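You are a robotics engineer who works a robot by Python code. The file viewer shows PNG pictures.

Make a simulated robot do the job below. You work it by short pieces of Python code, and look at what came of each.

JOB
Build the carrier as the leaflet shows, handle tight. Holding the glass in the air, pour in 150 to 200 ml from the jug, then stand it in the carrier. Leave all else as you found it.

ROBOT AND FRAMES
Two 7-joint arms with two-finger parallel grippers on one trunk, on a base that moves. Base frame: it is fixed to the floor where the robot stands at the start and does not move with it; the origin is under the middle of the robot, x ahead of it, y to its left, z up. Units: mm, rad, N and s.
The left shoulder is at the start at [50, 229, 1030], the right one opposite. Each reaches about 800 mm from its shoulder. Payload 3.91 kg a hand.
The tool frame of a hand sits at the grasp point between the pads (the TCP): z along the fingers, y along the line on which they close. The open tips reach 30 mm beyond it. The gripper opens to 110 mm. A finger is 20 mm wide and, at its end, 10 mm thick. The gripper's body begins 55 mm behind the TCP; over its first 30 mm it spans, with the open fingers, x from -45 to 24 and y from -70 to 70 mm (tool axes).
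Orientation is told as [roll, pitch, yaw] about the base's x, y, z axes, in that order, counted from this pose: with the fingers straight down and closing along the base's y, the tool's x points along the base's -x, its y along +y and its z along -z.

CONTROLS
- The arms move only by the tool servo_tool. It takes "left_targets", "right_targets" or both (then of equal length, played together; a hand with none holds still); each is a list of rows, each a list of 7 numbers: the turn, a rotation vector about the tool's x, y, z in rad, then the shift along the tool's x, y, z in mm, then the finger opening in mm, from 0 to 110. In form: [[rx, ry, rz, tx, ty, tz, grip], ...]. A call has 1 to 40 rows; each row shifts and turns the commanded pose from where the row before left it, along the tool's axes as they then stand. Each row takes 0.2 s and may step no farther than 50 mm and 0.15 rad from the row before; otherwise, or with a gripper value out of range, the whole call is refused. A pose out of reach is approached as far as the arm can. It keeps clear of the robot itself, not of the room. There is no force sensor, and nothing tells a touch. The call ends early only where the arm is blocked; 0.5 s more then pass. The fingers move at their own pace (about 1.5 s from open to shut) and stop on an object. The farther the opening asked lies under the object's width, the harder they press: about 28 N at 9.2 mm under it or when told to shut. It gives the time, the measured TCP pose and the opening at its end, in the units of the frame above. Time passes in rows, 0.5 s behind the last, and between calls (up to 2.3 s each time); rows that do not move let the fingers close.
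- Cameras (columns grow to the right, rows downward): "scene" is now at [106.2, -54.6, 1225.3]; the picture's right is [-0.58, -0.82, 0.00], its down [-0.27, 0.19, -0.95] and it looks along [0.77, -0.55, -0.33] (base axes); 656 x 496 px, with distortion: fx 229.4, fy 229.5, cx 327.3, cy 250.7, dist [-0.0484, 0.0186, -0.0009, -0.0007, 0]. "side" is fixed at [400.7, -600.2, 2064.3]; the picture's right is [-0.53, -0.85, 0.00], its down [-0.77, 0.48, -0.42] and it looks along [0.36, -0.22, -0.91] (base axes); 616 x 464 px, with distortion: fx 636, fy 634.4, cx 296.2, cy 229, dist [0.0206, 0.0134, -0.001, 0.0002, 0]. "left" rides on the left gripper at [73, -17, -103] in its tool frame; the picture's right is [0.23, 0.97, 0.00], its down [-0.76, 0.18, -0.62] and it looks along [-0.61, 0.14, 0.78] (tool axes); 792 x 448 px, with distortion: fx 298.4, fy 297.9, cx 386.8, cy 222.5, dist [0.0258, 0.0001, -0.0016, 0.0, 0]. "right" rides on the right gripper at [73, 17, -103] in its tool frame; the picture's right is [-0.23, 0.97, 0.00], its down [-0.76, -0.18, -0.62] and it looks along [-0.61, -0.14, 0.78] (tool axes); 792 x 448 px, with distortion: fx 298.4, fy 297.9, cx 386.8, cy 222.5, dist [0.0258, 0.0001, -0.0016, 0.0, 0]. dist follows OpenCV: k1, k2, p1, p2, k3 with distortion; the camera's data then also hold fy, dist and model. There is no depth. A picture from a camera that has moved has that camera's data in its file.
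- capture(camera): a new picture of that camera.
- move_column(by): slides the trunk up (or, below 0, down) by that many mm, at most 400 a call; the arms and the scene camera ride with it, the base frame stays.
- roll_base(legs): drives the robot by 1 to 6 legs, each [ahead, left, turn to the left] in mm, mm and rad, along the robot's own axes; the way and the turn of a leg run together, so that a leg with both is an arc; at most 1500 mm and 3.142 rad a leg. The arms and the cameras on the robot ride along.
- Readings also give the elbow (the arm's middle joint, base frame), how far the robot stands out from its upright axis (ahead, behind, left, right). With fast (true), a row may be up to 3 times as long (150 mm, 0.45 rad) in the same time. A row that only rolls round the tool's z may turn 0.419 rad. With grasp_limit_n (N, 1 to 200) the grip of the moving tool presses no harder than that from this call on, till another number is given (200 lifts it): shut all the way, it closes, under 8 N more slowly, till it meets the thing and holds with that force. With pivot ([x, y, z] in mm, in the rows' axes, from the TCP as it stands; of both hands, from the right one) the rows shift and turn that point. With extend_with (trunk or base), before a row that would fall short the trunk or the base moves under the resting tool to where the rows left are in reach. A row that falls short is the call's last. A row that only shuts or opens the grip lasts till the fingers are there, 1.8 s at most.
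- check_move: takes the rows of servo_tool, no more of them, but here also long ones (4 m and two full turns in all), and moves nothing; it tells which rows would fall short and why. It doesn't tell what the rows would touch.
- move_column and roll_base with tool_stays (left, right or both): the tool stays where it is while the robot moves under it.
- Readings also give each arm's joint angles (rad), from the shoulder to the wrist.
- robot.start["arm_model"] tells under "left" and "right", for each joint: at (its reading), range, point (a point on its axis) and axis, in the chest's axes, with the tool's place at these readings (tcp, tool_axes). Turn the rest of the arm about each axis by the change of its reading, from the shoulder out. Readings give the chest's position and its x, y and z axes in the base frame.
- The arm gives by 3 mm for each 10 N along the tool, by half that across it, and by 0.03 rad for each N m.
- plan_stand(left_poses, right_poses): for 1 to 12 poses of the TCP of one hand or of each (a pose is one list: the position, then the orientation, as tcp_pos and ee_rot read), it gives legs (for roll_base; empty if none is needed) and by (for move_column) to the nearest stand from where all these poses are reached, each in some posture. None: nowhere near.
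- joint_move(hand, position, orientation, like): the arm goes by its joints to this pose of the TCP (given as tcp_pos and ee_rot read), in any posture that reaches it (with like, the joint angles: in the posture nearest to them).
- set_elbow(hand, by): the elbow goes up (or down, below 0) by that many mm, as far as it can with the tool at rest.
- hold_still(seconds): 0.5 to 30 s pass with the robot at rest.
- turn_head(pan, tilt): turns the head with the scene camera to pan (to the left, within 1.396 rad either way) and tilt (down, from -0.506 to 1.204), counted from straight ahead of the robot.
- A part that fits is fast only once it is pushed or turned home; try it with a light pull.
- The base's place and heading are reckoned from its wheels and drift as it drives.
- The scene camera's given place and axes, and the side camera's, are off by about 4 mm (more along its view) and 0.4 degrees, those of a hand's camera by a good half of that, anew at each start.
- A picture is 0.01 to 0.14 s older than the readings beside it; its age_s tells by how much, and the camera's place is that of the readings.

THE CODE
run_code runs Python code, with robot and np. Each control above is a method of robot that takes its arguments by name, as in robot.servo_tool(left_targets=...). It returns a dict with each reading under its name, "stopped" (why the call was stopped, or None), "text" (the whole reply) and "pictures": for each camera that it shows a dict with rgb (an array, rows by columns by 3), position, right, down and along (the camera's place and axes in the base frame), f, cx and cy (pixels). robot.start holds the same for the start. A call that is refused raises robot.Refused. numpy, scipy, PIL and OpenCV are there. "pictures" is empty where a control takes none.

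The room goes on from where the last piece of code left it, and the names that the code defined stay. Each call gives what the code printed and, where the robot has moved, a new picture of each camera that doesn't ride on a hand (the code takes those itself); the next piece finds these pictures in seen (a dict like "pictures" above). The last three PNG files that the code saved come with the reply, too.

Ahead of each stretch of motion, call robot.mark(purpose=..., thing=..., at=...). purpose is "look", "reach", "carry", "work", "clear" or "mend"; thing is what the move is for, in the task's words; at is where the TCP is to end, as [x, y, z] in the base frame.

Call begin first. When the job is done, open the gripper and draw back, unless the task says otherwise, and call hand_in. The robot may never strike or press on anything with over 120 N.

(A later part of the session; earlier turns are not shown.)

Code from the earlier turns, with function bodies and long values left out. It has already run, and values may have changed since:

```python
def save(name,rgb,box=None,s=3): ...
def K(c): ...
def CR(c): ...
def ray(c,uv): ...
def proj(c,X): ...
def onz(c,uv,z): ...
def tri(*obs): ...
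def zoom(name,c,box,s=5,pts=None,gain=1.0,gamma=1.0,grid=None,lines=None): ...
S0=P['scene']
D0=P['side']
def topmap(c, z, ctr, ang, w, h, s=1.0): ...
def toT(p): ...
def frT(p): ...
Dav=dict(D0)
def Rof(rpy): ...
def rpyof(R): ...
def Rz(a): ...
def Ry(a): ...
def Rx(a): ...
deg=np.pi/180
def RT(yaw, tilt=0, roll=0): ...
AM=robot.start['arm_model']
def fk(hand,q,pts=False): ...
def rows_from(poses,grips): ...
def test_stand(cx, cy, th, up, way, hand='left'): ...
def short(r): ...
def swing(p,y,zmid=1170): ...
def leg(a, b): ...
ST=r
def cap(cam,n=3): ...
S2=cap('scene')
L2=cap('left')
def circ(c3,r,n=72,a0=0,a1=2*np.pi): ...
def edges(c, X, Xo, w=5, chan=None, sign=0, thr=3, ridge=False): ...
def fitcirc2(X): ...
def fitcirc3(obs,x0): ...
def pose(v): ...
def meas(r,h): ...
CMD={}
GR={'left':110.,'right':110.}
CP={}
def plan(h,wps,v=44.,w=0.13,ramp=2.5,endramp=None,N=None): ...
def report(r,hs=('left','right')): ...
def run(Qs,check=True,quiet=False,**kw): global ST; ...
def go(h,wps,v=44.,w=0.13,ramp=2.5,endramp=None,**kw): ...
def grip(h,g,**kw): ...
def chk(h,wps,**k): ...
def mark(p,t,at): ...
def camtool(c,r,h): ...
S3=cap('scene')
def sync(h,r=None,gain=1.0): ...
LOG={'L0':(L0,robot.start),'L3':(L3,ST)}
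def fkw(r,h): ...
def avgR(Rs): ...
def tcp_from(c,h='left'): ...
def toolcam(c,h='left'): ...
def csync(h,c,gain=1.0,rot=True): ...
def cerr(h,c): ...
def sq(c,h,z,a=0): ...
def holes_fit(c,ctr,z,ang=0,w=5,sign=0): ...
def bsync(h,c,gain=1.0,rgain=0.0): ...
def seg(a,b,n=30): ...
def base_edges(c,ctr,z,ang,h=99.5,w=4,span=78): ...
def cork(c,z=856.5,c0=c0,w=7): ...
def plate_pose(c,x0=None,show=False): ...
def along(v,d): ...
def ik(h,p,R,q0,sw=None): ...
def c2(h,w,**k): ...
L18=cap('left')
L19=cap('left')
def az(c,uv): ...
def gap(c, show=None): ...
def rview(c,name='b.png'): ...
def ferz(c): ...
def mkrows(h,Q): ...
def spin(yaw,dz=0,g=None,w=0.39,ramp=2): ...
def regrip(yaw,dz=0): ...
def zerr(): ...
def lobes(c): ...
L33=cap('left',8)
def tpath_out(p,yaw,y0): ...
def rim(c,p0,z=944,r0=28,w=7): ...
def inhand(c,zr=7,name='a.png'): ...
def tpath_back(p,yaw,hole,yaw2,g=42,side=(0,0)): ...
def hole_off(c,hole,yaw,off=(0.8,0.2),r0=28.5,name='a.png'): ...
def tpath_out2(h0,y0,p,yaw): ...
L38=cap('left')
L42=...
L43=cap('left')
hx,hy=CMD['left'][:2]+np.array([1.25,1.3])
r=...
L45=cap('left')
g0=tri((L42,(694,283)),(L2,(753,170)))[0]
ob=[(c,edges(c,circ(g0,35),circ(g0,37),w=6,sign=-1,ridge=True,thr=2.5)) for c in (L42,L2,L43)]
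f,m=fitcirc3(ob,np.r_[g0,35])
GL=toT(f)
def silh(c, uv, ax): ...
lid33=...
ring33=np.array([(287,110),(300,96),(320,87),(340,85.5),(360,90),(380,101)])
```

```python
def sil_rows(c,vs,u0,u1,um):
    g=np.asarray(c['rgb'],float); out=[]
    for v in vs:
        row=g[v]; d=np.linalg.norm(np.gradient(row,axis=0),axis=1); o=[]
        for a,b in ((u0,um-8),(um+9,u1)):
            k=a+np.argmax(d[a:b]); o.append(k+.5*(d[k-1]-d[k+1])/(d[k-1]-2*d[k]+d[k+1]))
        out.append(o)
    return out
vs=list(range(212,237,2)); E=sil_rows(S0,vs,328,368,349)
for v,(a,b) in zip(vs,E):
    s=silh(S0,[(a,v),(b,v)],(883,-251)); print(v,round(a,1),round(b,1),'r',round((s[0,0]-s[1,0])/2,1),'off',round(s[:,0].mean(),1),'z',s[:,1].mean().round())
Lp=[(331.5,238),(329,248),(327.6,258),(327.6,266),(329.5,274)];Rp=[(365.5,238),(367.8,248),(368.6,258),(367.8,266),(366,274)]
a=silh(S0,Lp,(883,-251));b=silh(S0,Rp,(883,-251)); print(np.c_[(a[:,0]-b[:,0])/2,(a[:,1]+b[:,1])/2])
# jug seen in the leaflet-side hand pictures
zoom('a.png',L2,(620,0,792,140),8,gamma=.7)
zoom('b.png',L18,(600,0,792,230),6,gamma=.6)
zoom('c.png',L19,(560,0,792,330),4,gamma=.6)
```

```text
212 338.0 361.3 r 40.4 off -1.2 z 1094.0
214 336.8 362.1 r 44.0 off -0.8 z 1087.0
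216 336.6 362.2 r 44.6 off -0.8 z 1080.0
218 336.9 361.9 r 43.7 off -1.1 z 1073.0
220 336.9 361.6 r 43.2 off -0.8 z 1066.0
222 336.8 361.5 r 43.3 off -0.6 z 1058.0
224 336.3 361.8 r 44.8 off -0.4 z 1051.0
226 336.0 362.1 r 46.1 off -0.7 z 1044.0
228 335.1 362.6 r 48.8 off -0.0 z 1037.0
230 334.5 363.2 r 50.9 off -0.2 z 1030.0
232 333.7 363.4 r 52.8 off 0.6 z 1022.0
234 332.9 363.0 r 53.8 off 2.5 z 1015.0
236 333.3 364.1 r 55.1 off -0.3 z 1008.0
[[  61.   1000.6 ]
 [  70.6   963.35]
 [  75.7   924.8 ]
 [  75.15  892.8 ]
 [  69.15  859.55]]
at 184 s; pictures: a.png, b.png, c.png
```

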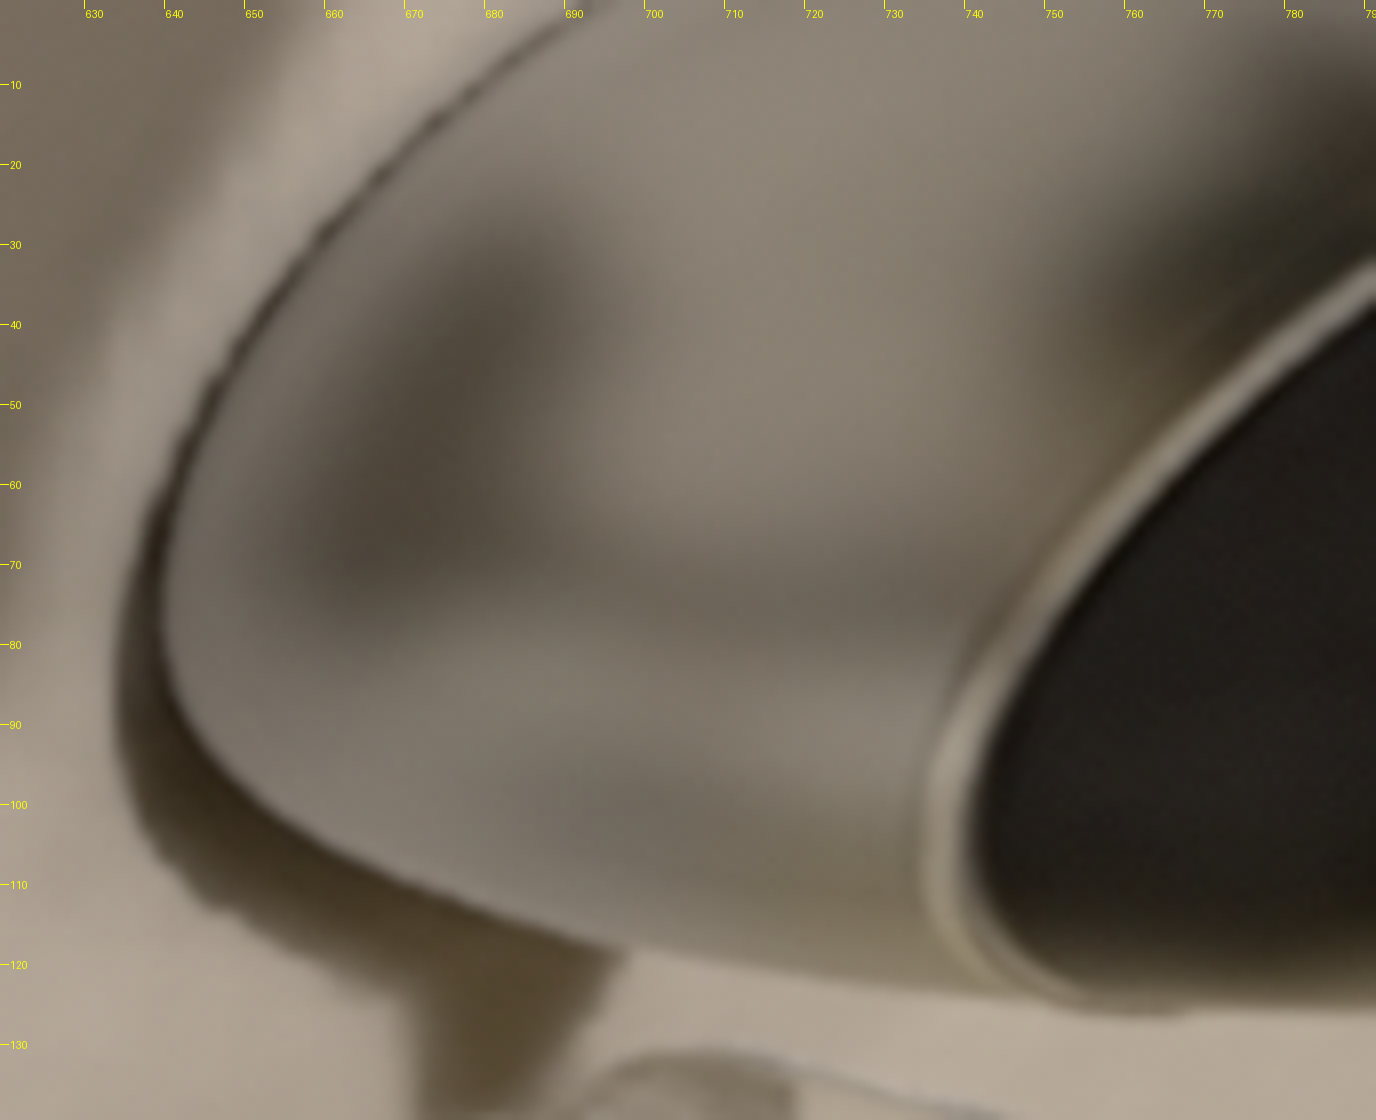

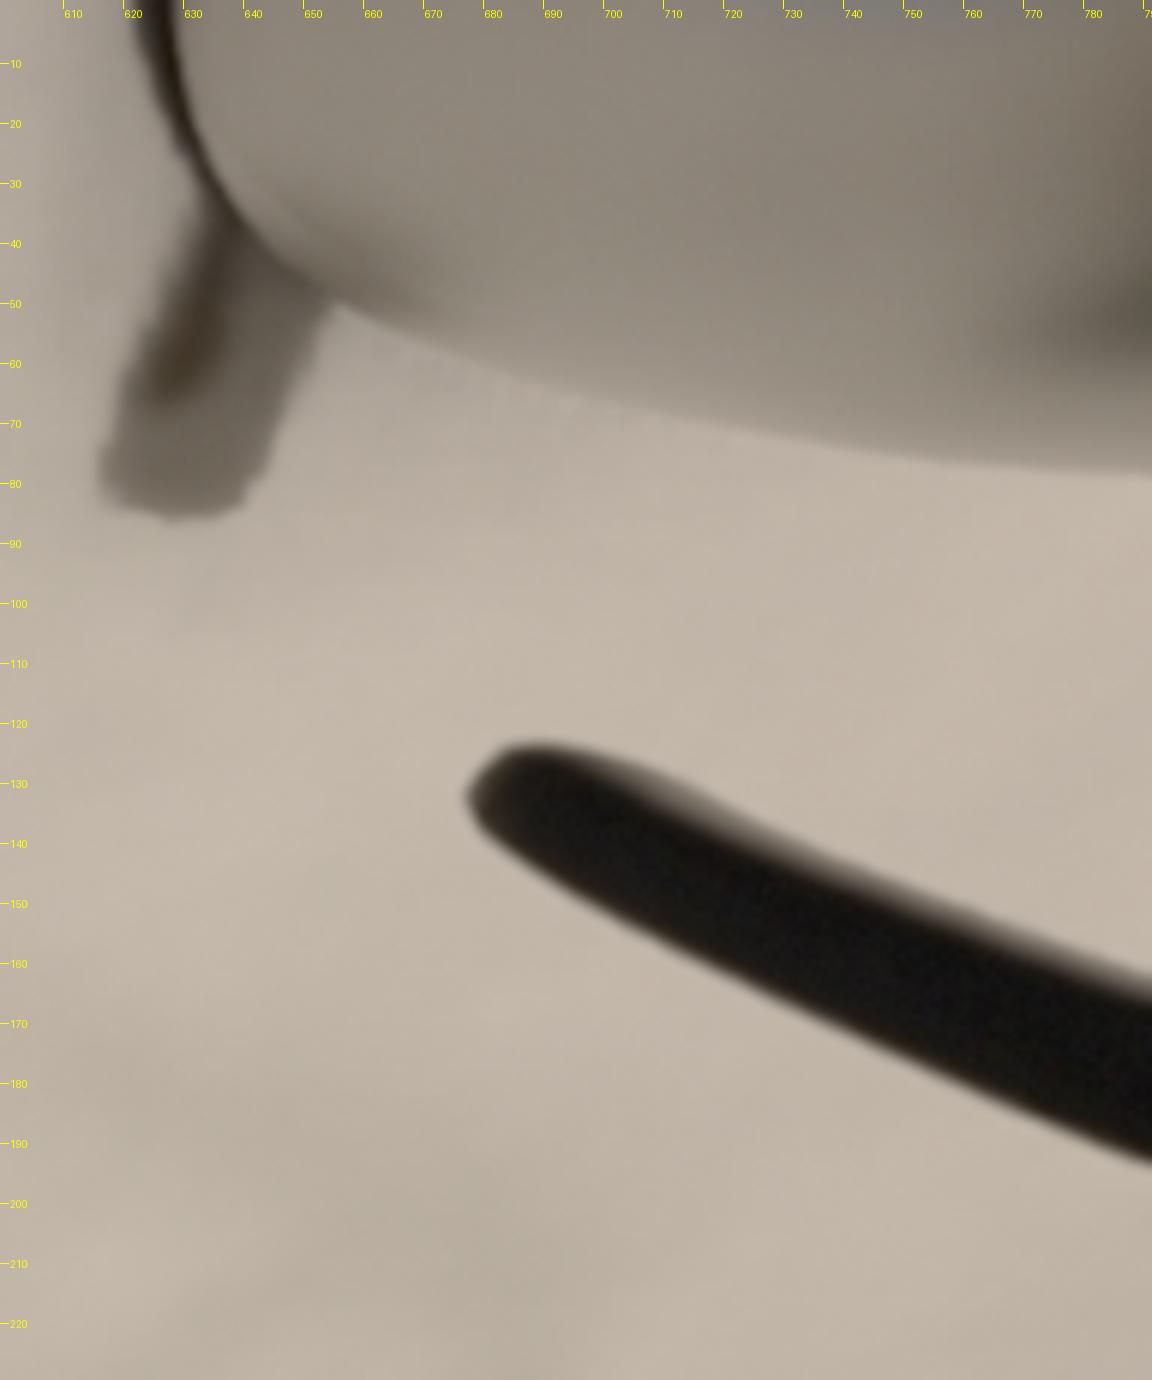

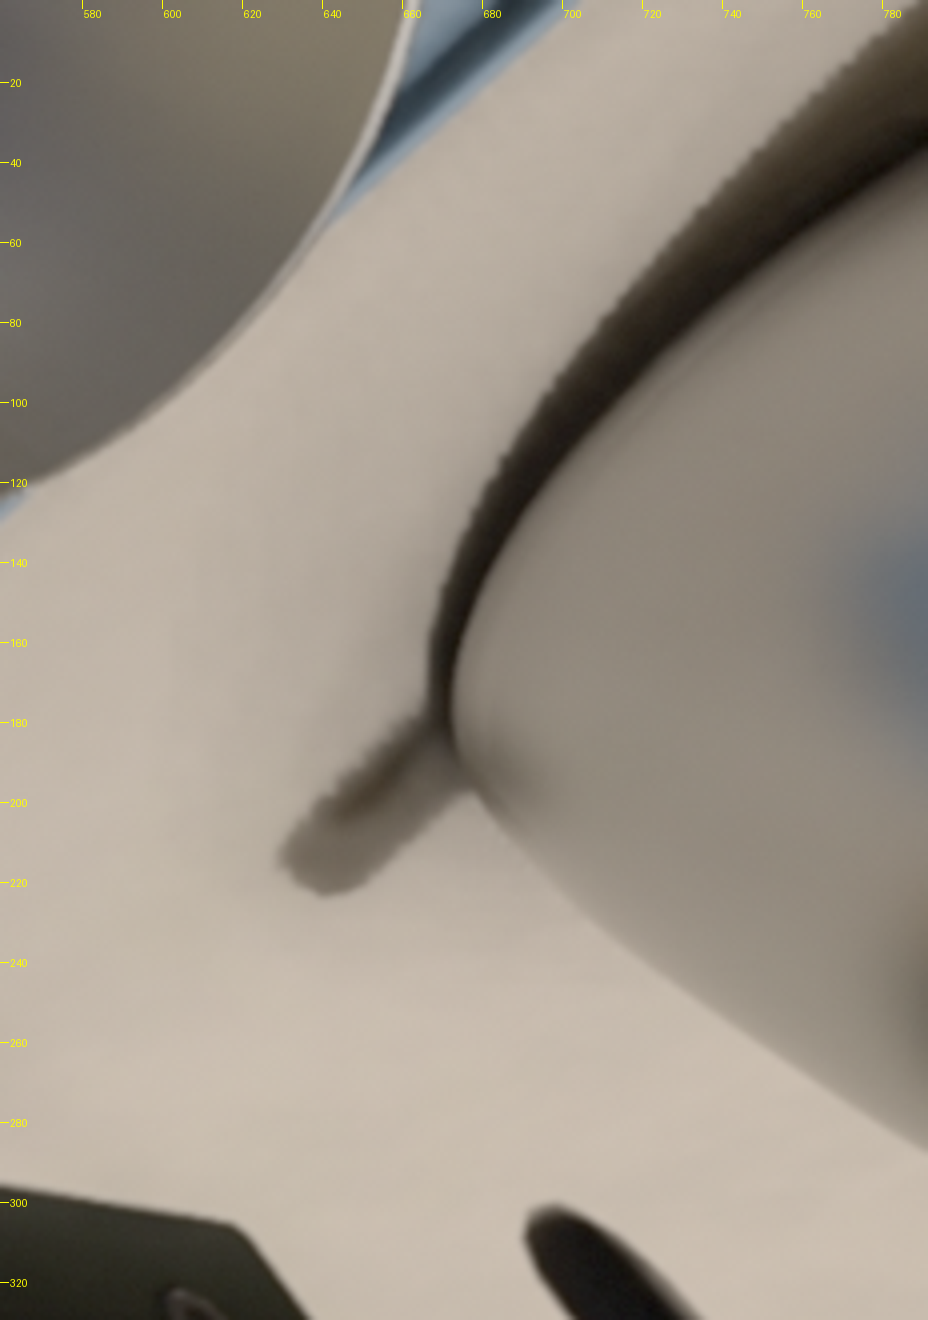

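```python
print('knee',toT(tri((L38,(627,312)),(L42,(85,295)))[0]),tri((L38,(627,312)),(L42,(85,295)))[1])
print(ST['stands out'],ST['robot x, y, heading'],toT(ST['chest position']))
CMD['left'][3:6]=(-20,0,180)   # same orientation, written with the camera-up roll
print(np.abs(pose(CMD['left'])[1]-CP['left'][1]).max())
ctr=toT(np.array(ST['robot x, y, heading'][:2]))
def back(w,dth,sh=(0,0)):
    out=[]
    for v in w:
        v=np.array(v,float); v[:2]=Rz(-dth)[:2,:2]@(v[:2]-ctr-np.array(sh))+ctr; v[3]-=dth/deg; out.append(v)
    return out
def fwd(v,dth,sh=(0,0)):
    v=np.array(v,float); v[:2]=Rz(dth)[:2,:2]@(v[:2]-ctr)+ctr+np.array(sh); v[3]+=dth/deg; return v
liftL=[(hx,hy,1010,-20,0,180,72),(hx,hy+5,1130,-25,0,180,85)]
liftR=[(625,-800,1090,8,50,0,100)]
JG=(883,-267,1043)
def pourpose(phi,lip):
    c,s=np.cos(phi*deg),np.sin(phi*deg); return (lip[0]-80*c-32*s,lip[1]-12,lip[2]+80*s-32*c,90,90,phi,0)
for dth in (0.45,0.53,0.6):
    print(dth,fwd(liftL[-1],dth).round(),fwd(liftR[-1],dth).round())
    gg=(1057.5,-200.8,931,-42,70,180,95)
    wl=[(800,-260,1175,-15,15,180,95),(900,-95,1090,-32,45,180,95),along(gg,-80),gg,(1050,-185,980,-45,70,180,60),(970,-110,1048,-70,70,180,60),(900,-255,1048,-92,70,180,60)]
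    print(' L',c2('left',liftL+back(wl,dth)))
    wr=[(865,-450,1055,85,55,0,110),(883,-350,1043,90,90,0,110),JG+(90,90,0,110),(870,-267,1075,90,90,0,0),pourpose(25,(890,-255,1110)),pourpose(60,(890,-255,1090)),pourpose(100,(890,-255,1090))]
    print(' R',c2('right',liftR+back(wr,dth)))
```

```text
knee [ 474.79806794 -187.27037855  918.5       ] [array([-0.1, -0.2]), array([-0.1,  0.2])]
[536.0, 295.0, 331.0, 535.0] [135.1, -527.4, -0.934] [ 334.27373683 -428.23289092 1247.1       ]
1.1102230246251565e-16
0.45 [ 7.68e+02 -4.67e+02  1.13e+03  1.00e+00  0.00e+00  1.80e+02  8.50e+01] [ 756. -636. 1090.   34.   50.    0.  100.]
 L every row is in reach
 R right hand would fall short: row 8, 9, 10, 11, 19, 20, 21, 22, 23, 24, 25, 26, 27, 28, 29, 30, 31, 32, 33 (row 8: joint 7 at its end (1 is at the shou
0.53 [ 770. -432. 1130.    5.    0.  180.   85.] [ 771. -601. 1090.   38.   50.    0.  100.]
 L every row is in reach
 R right hand would fall short: row 7, 8, 9, 10, 11, 18, 19, 20, 21, 22, 23, 24, 25, 26, 27, 28, 29, 30, 31, 32 (row 7: joint 7 at its end (1 is at the s
0.6 [ 769. -402. 1130.    9.    0.  180.   85.] [ 782. -570. 1090.   42.   50.    0.  100.]
 L left hand would fall short: row 21 (row 21: the arm is stretched; short by 17.0 mm and 0.0 rad; another posture of the arm reaches the last pose; with
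 R right hand would fall short: row 7, 8, 9, 10, 19, 20, 21, 22, 23, 24, 25, 26, 27, 28, 29, 30, 31, 32 (row 7: joint 3, 7 at its end (1 is at the should
at 184 s; pictures: scene, side
```

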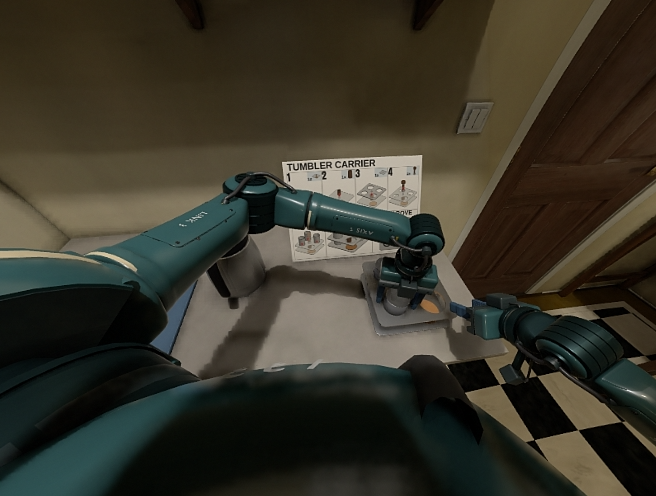

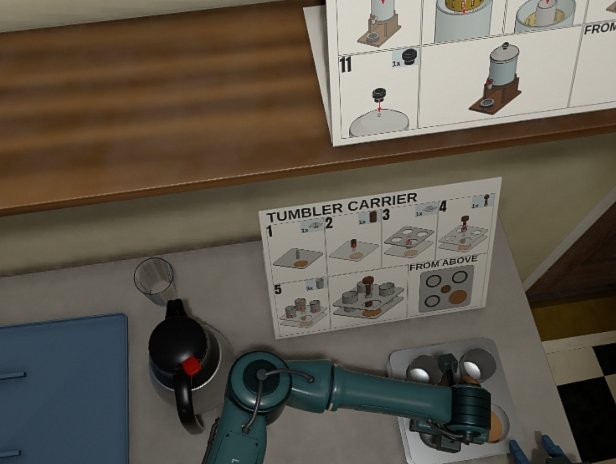

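```python
print(CMD, GR)
from PIL import Image
s=cap('scene'); d=cap('side')
Image.fromarray(np.clip(s['rgb'],0,255).astype('uint8')).resize((1312,992)).save('a_scene.png')
Image.fromarray(np.clip(d['rgb'],0,255).astype('uint8')).resize((1232,928)).save('a_side.png')
print(ST['text'] if 'text' in ST else ST.keys())
```

```text
{'left': array([ 709.25, -658.7 ,  946.8 ,  -20.  ,    0.  ,  180.  ]), 'right': array([ 644.43145751, -798.        ,  970.06854249,    0.        ,
         45.        ,    0.        ])} {'left': np.float64(72.0), 'right': np.float64(44.0)}
clock: 183.7
left_tcp_pos: [393.0, -886.3, 945.9]
left_ee_rot: [-0.006, 0.0, 2.392]
left_grip_width: 71.5
left_joint angles: [1.36, 0.208, -1.658, 1.513, -1.772, 1.436, 1.513]
left_elbow: [567.5, -646.0, 1185.1]
right_tcp_pos: [277.7, -987.4, 970.3]
right_ee_rot: [0.005, -0.789, -0.413]
right_grip_width: 44.7
right_joint angles: [0.447, 0.902, -0.794, 2.166, -2.546, 1.005, -2.632]
right_elbow: [-142.2, -921.3, 1074.1]
left joints allow a turn about the tool's z of: [4.538, -1.571]
trunk travel left (down, up): [-470.0, 33.0]
robot x, y, heading: [135.1, -527.4, -0.934]
stands out: [536.0, 295.0, 331.0, 535.0]
chest position: [138.5, -525.3, 1247.1]
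chest axes: [[0.5944, -0.8042, -0.0001], [0.8042, 0.5944, 0.0], [0.0001, -0.0001, 1.0]]
head pan, tilt: [0.4, 0.799]
at 184 s; pictures: a_scene.png, a_side.png
```

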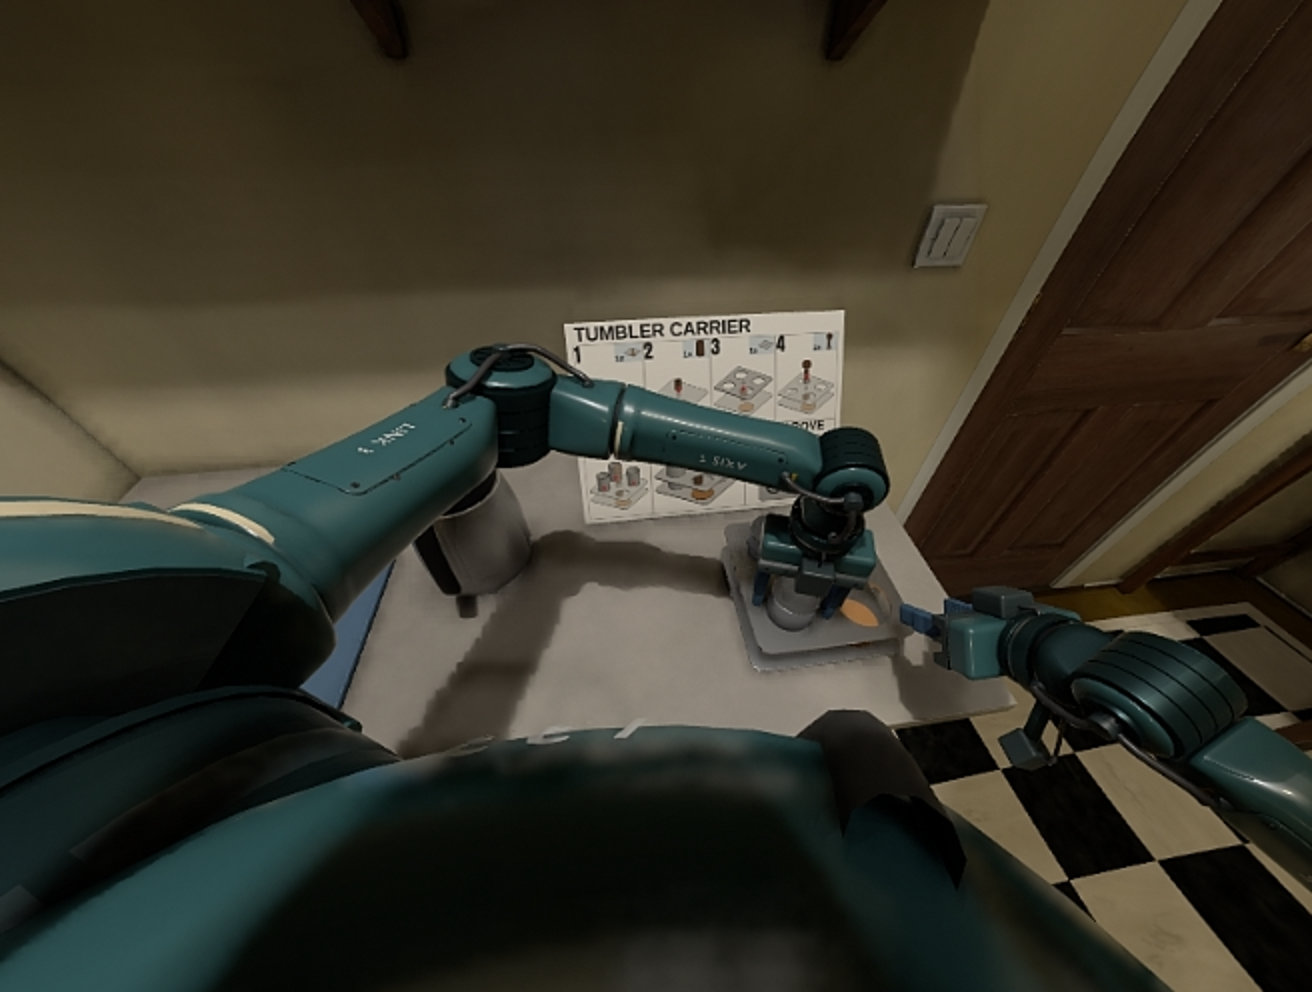

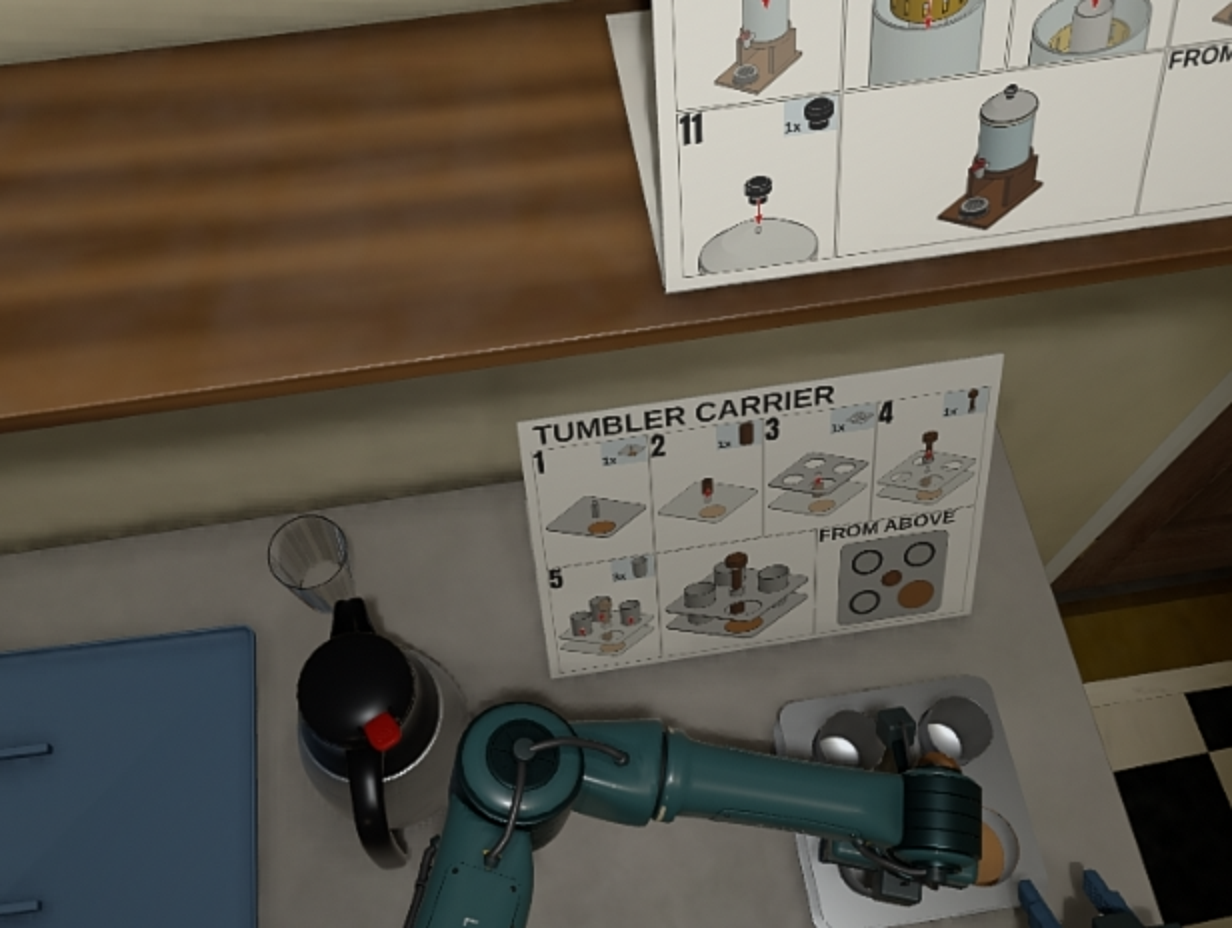

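```python
print(ctr, np.array(AM['right']['range']).round(2).tolist())
liftR=[(625,-800,1090,8,50,0,100)]
for sgn in (180,-180):
  for dth in (0.53,0.45):
    for nm,w in dict(look=[(800,-560,1100,60,65,sgn*0.7,110),(875,-420,1050,88,85,sgn,110)],
                 grasp=[(800,-560,1100,60,65,sgn*0.7,110),(875,-420,1050,88,85,sgn,110),(883,-267,1043,90,90,sgn,110)]).items():
        print(sgn,dth,nm,c2('right',liftR+back(w,dth)))
zoom('z1.png',d,(120,240,260,450),5,gamma=0.7)
```

```text
[ 331.97622808 -431.50266974] [[-1.15, 2.97], [-0.4, 2.57], [-2.57, 2.57], [0.03, 2.51], [-2.86, 2.86], [-2.01, 2.01], [-3.0, 3.0]]
180 0.53 look every row is in reach
180 0.53 grasp right hand would fall short: row 32, 33 (row 32: the arm would meet the other arm; short by 9.0 mm and 0.0 rad; the last pose is in reach with the tru
180 0.45 look every row is in reach
180 0.45 grasp right hand would fall short: row 31, 32, 33 (row 31: the arm would meet the other arm; short by 22.0 mm and 0.017 rad; the last pose is in reach with 
-180 0.53 look right hand would fall short: row 13, 16, 17, 18, 19, 20, 21, 22, 23, 24, 25, 26, 27, 28, 29, 30, 31, 32, 33, 34 (row 13: joint 3, 7 at its end (1 is a
-180 0.53 grasp right hand would fall short: row 13, 16, 17, 18, 19, 20, 21, 22, 23, 24, 25, 26, 27, 28, 29, 30, 31, 32, 33, 34, 36 (row 13: joint 3, 7 at its end (1 
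-180 0.45 look right hand would fall short: row 16, 17, 18, 19, 20, 21, 22, 23, 24, 25, 26, 27, 28, 29, 30, 31, 32, 33, 34 (row 16: joint 3, 5, 7 at its end (1 is at
-180 0.45 grasp right hand would fall short: row 16, 17, 18, 19, 20, 21, 22, 23, 24, 25, 26, 27, 28, 29, 30, 31, 32, 33, 34, 36 (row 16: joint 3, 5, 7 at its end (1 i
at 184 s; pictures: scene, side, z1.png
```

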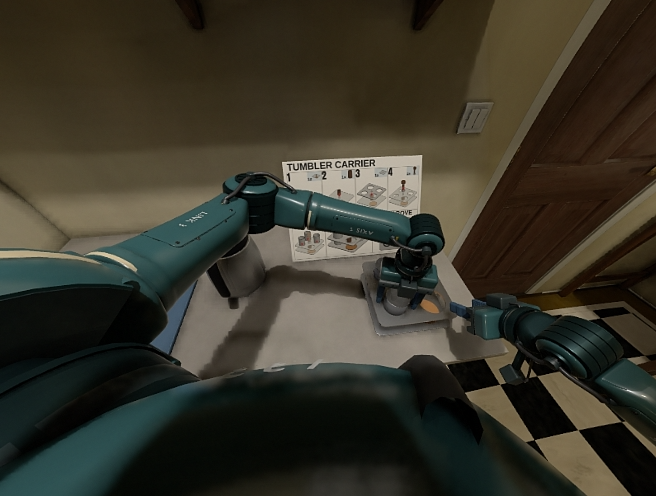

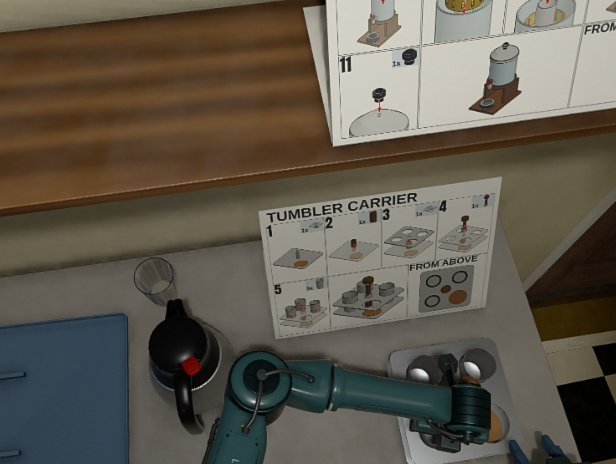

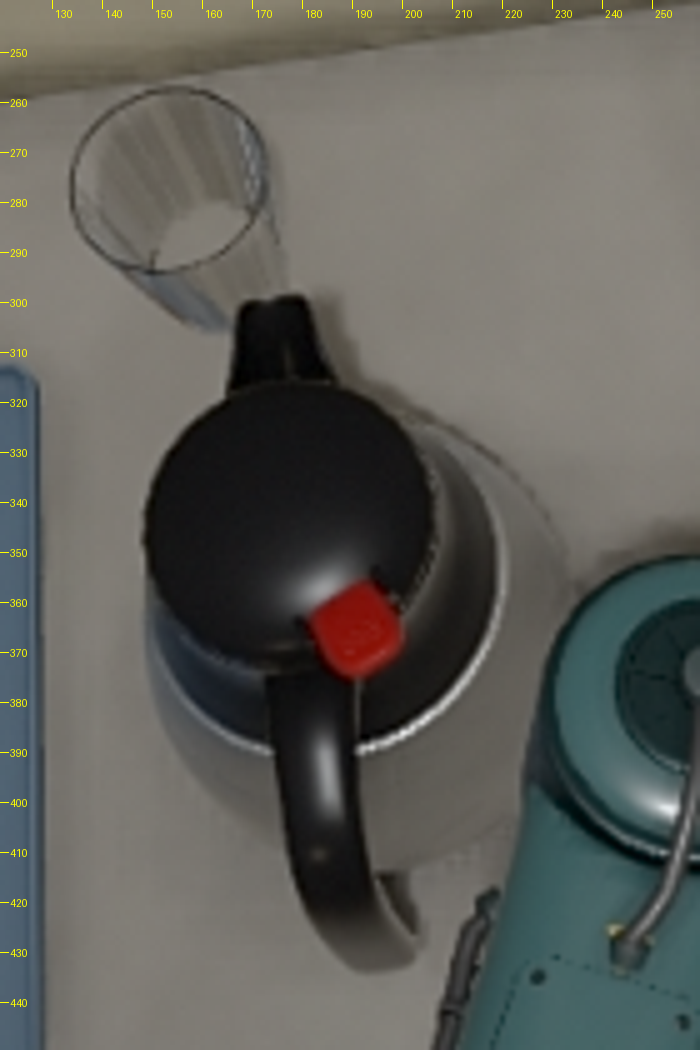

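```python
hx,hy=CMD['left'][:2]
liftL=[(hx,hy,1010,-20,0,180,72),(hx,hy+5,1130,-25,0,180,85)]
liftR=[(625,-800,1090,8,50,0,100)]
QL=plan('left',liftL,v=36); QR=plan('right',liftR,N=len(QL))
mark('clear','tumbler',liftL[-1])
r=run({'left':QL,'right':QR})
if r is not None and not r['stopped']:
    dth=0.52
    mark('reach','glass',fwd(CMD['left'],dth))
    r=robot.roll_base(legs=[[0,0,dth]]); ST=r; print(r['text'])
```

```text
left T [ 709.8 -654.  1130.2] err [ 0.6 -0.3  0.2] rot err [ 0.25  0.13 -0.13] grip 84.7 q [1.648, 0.23, -1.447, 1.574, -1.492, 1.714, 1.445] elbow [ 782. -368. 1274.]
right T [ 624.  -800.  1090.2] err [-1.  -0.   0.2] rot err [-0.12  0.08  0.23] grip 99.7 q [0.628, 1.098, -0.661, 2.328, -2.142, 1.023, -2.758] elbow [ 216. -935. 1137.]
t 186.1 stopped None chest [138.3, -527.3, 1250.3]
clock: 187.8
left_tcp_pos: [538.4, -703.9, 1130.6]
left_ee_rot: [0.0, -0.005, 2.824]
left_grip_width: 84.7
left_joint angles: [1.648, 0.232, -1.447, 1.576, -1.492, 1.712, 1.445]
left_elbow: [573.4, -410.9, 1276.4]
right_tcp_pos: [471.7, -859.6, 1090.7]
right_ee_rot: [-0.007, -0.869, 0.265]
right_grip_width: 99.7
right_joint angles: [0.628, 1.096, -0.661, 2.328, -2.142, 1.025, -2.758]
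right_elbow: [78.0, -1045.4, 1134.3]
trunk travel left (down, up): [-471.0, 32.0]
robot x, y, heading: [136.8, -528.8, -0.41]
stands out: [537.0, 295.0, 339.0, 570.0]
chest position: [138.7, -526.8, 1250.3]
chest axes: [[0.9177, -0.3972, -0.0001], [0.3972, 0.9177, -0.0007], [0.0004, 0.0005, 1.0]]
head pan, tilt: [0.4, 0.799]
at 188 s; pictures: scene, side
```

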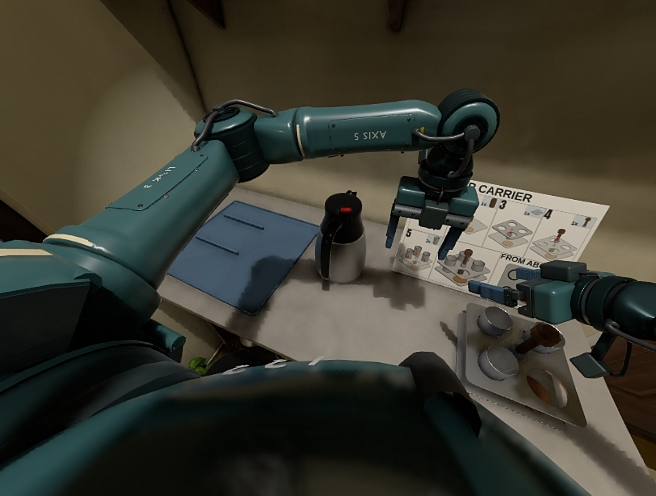

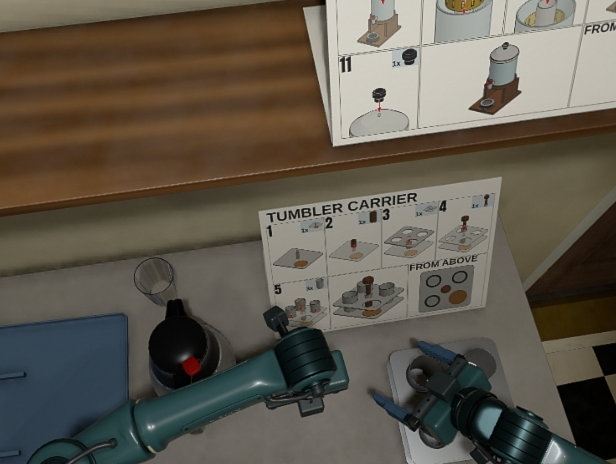

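```python
def resync(dth,sh=(0,0)):
    for h in('left','right'):
        p,R=meas(ST,h); v=fwd(CMD[h],dth,sh); v[:3]=toT(p); CMD[h]=v; CP[h]=(p,RT(*v[3:6]))
resync(-0.41+0.934)
ctr=toT(np.r_[ST['robot x, y, heading'][:2],0])[:2]
print(CMD,ctr); report(ST)
s=cap('scene',5); d=cap('side',5); cl=cap('left',3); cr=cap('right',3)
s_j1,d_j1,cl_j1,cr_j1=s,d,cl,cr
JP=[(69,860),(76,893),(76,925),(71,963),(61,1008),(54.5,1022),(50,1037),(47,1047),(45,1062),(47,1082)]
JA=np.array([883.,-255.])
def jl(c,ax=None): 
    ax=JA if ax is None else ax
    return [proj(c,circ(frT((ax[0],ax[1],z)),r,48)) for r,z in JP]
zoom('z1.png',s,(290,170,400,300),8,gamma=0.6,lines=[l for l in jl(s)[::3]])
zoom('z2.png',cl,(0,0,792,448),1.6,gamma=0.7)
zoom('z3.png',cr,(0,0,792,448),1.6,gamma=0.7)
```

```text
{'left': array([ 772.19453606, -434.81647678, 1130.6       ,    5.02298846,
          0.        ,  180.        ]), 'right': array([ 772.23912716, -604.20177134, 1090.7       ,   38.02298846,
         50.        ,    0.        ])} [ 334.09032842 -432.1195812 ]
left T [ 772.2 -434.8 1130.6] err [0. 0. 0.] rot err [-0.03  0.29 -0.01] grip 84.7 q [1.648, 0.232, -1.447, 1.576, -1.492, 1.712, 1.445] elbow [ 689. -152. 1276.]
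right T [ 772.2 -604.2 1090.7] err [0. 0. 0.] rot err [-0.33  0.01  0.06] grip 99.7 q [0.628, 1.096, -0.661, 2.328, -2.142, 1.025, -2.758] elbow [ 484. -930. 1134.]
t 187.8 stopped None chest [138.7, -526.8, 1250.3]
at 188 s; pictures: z1.png, z2.png, z3.png
```

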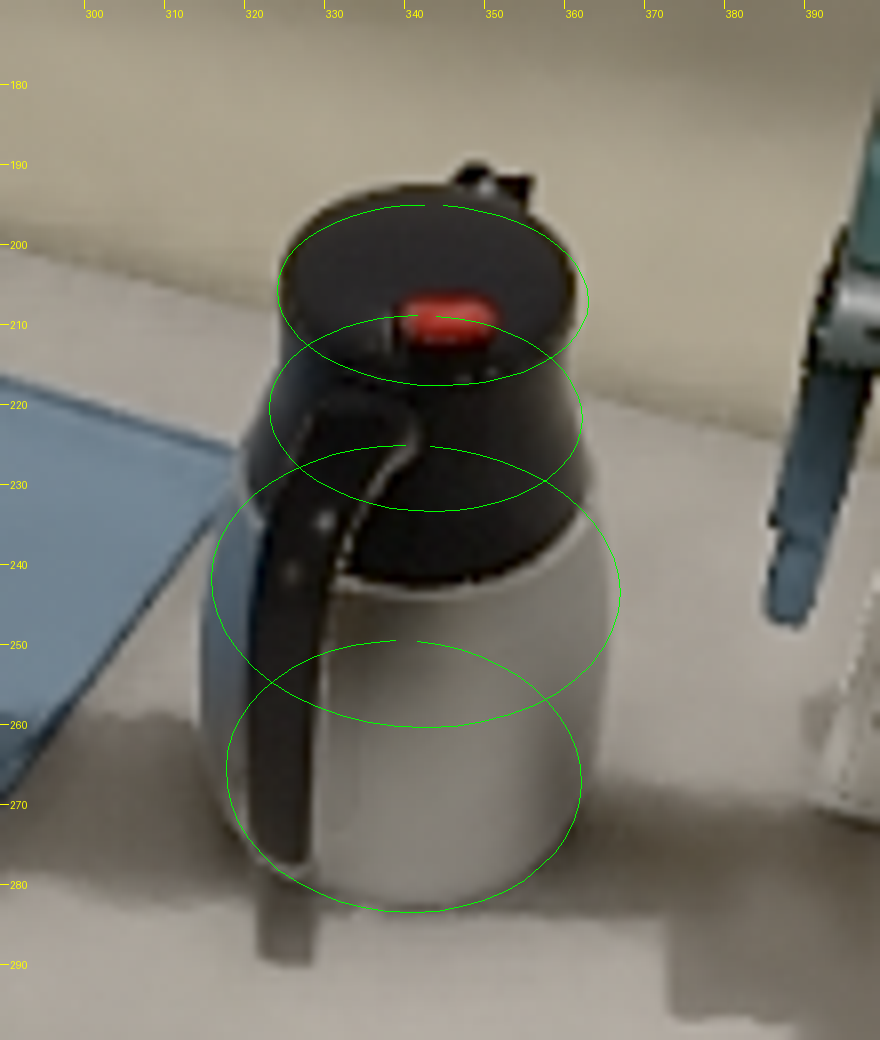

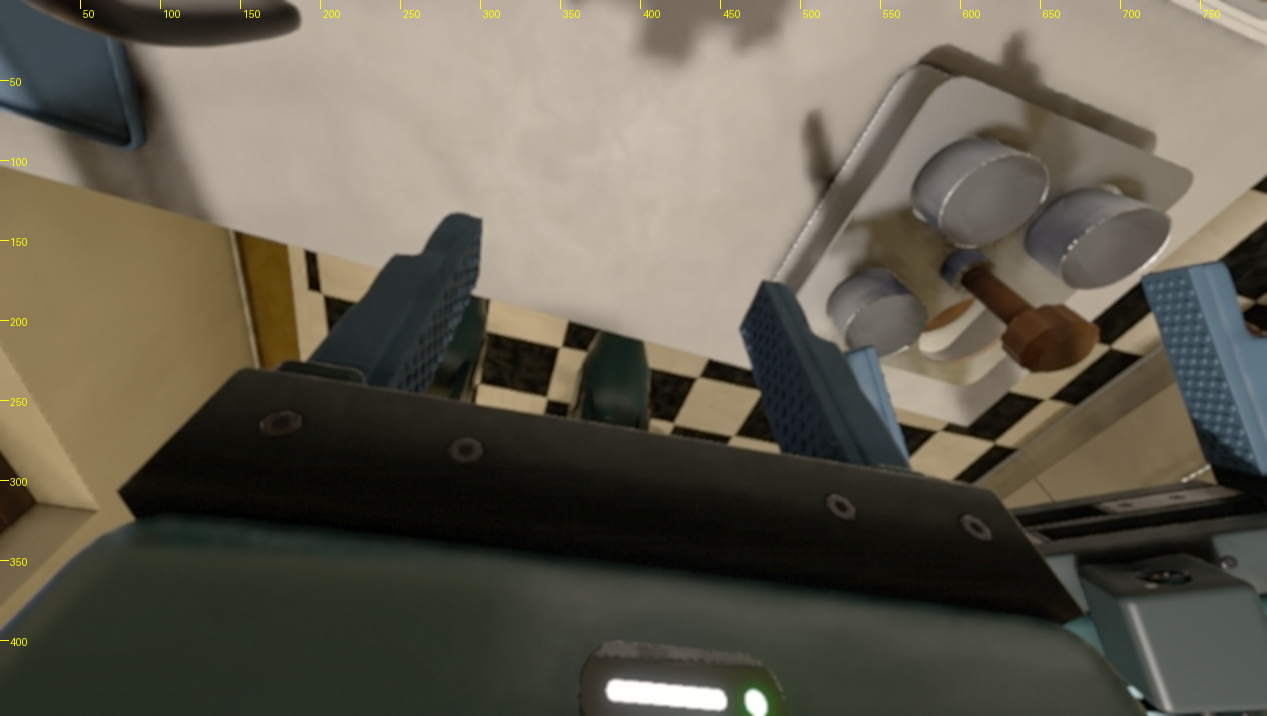

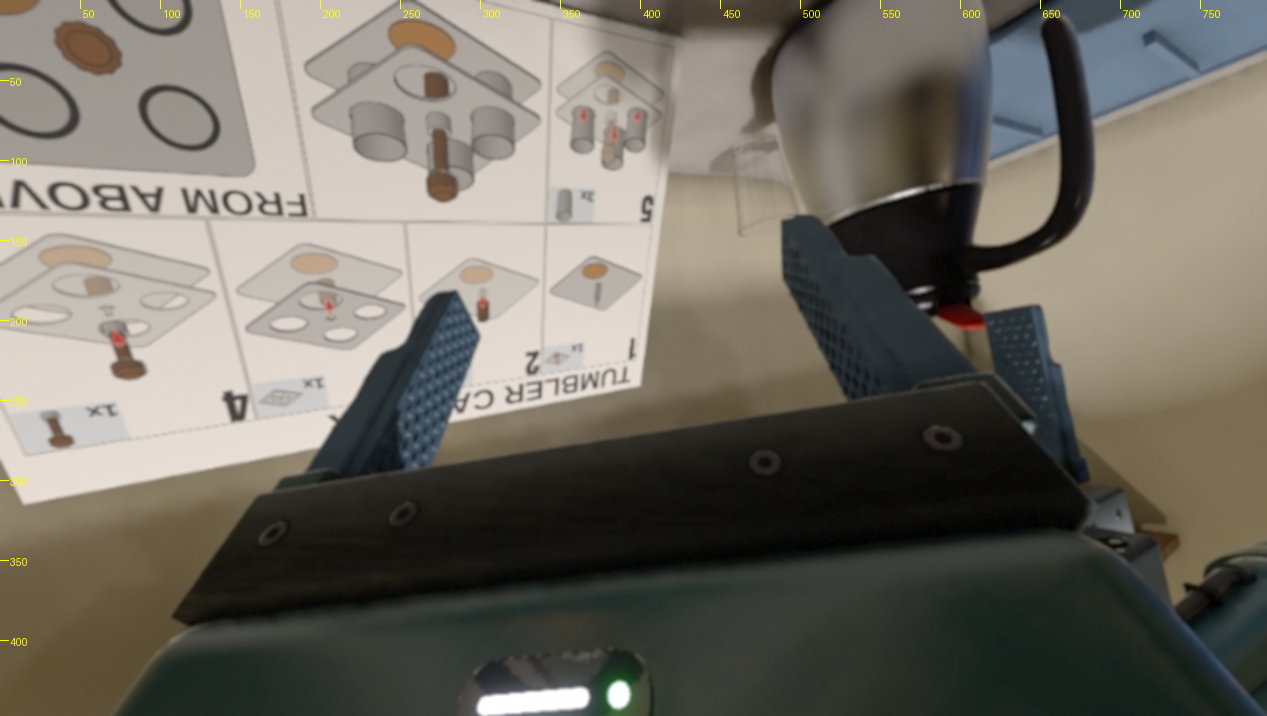

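```python
cr=cap('right',6); cr_j1=cr
zoom('z1.png',cr,(450,0,710,230),5,gamma=0.55)
im=Image.open('z1.png').rotate(180); im.save('z2.png')
cr2=dict(cr); cr2['cy']=cr['cy']+4
zoom('z1.png',cr2,(450,0,710,230),5,gamma=0.55,lines=jl(cr2))
print(toT(cr['position']))
```

```text
[ 661.89614422 -668.37003543 1101.1       ]
at 188 s; pictures: z2.png, z1.png
```

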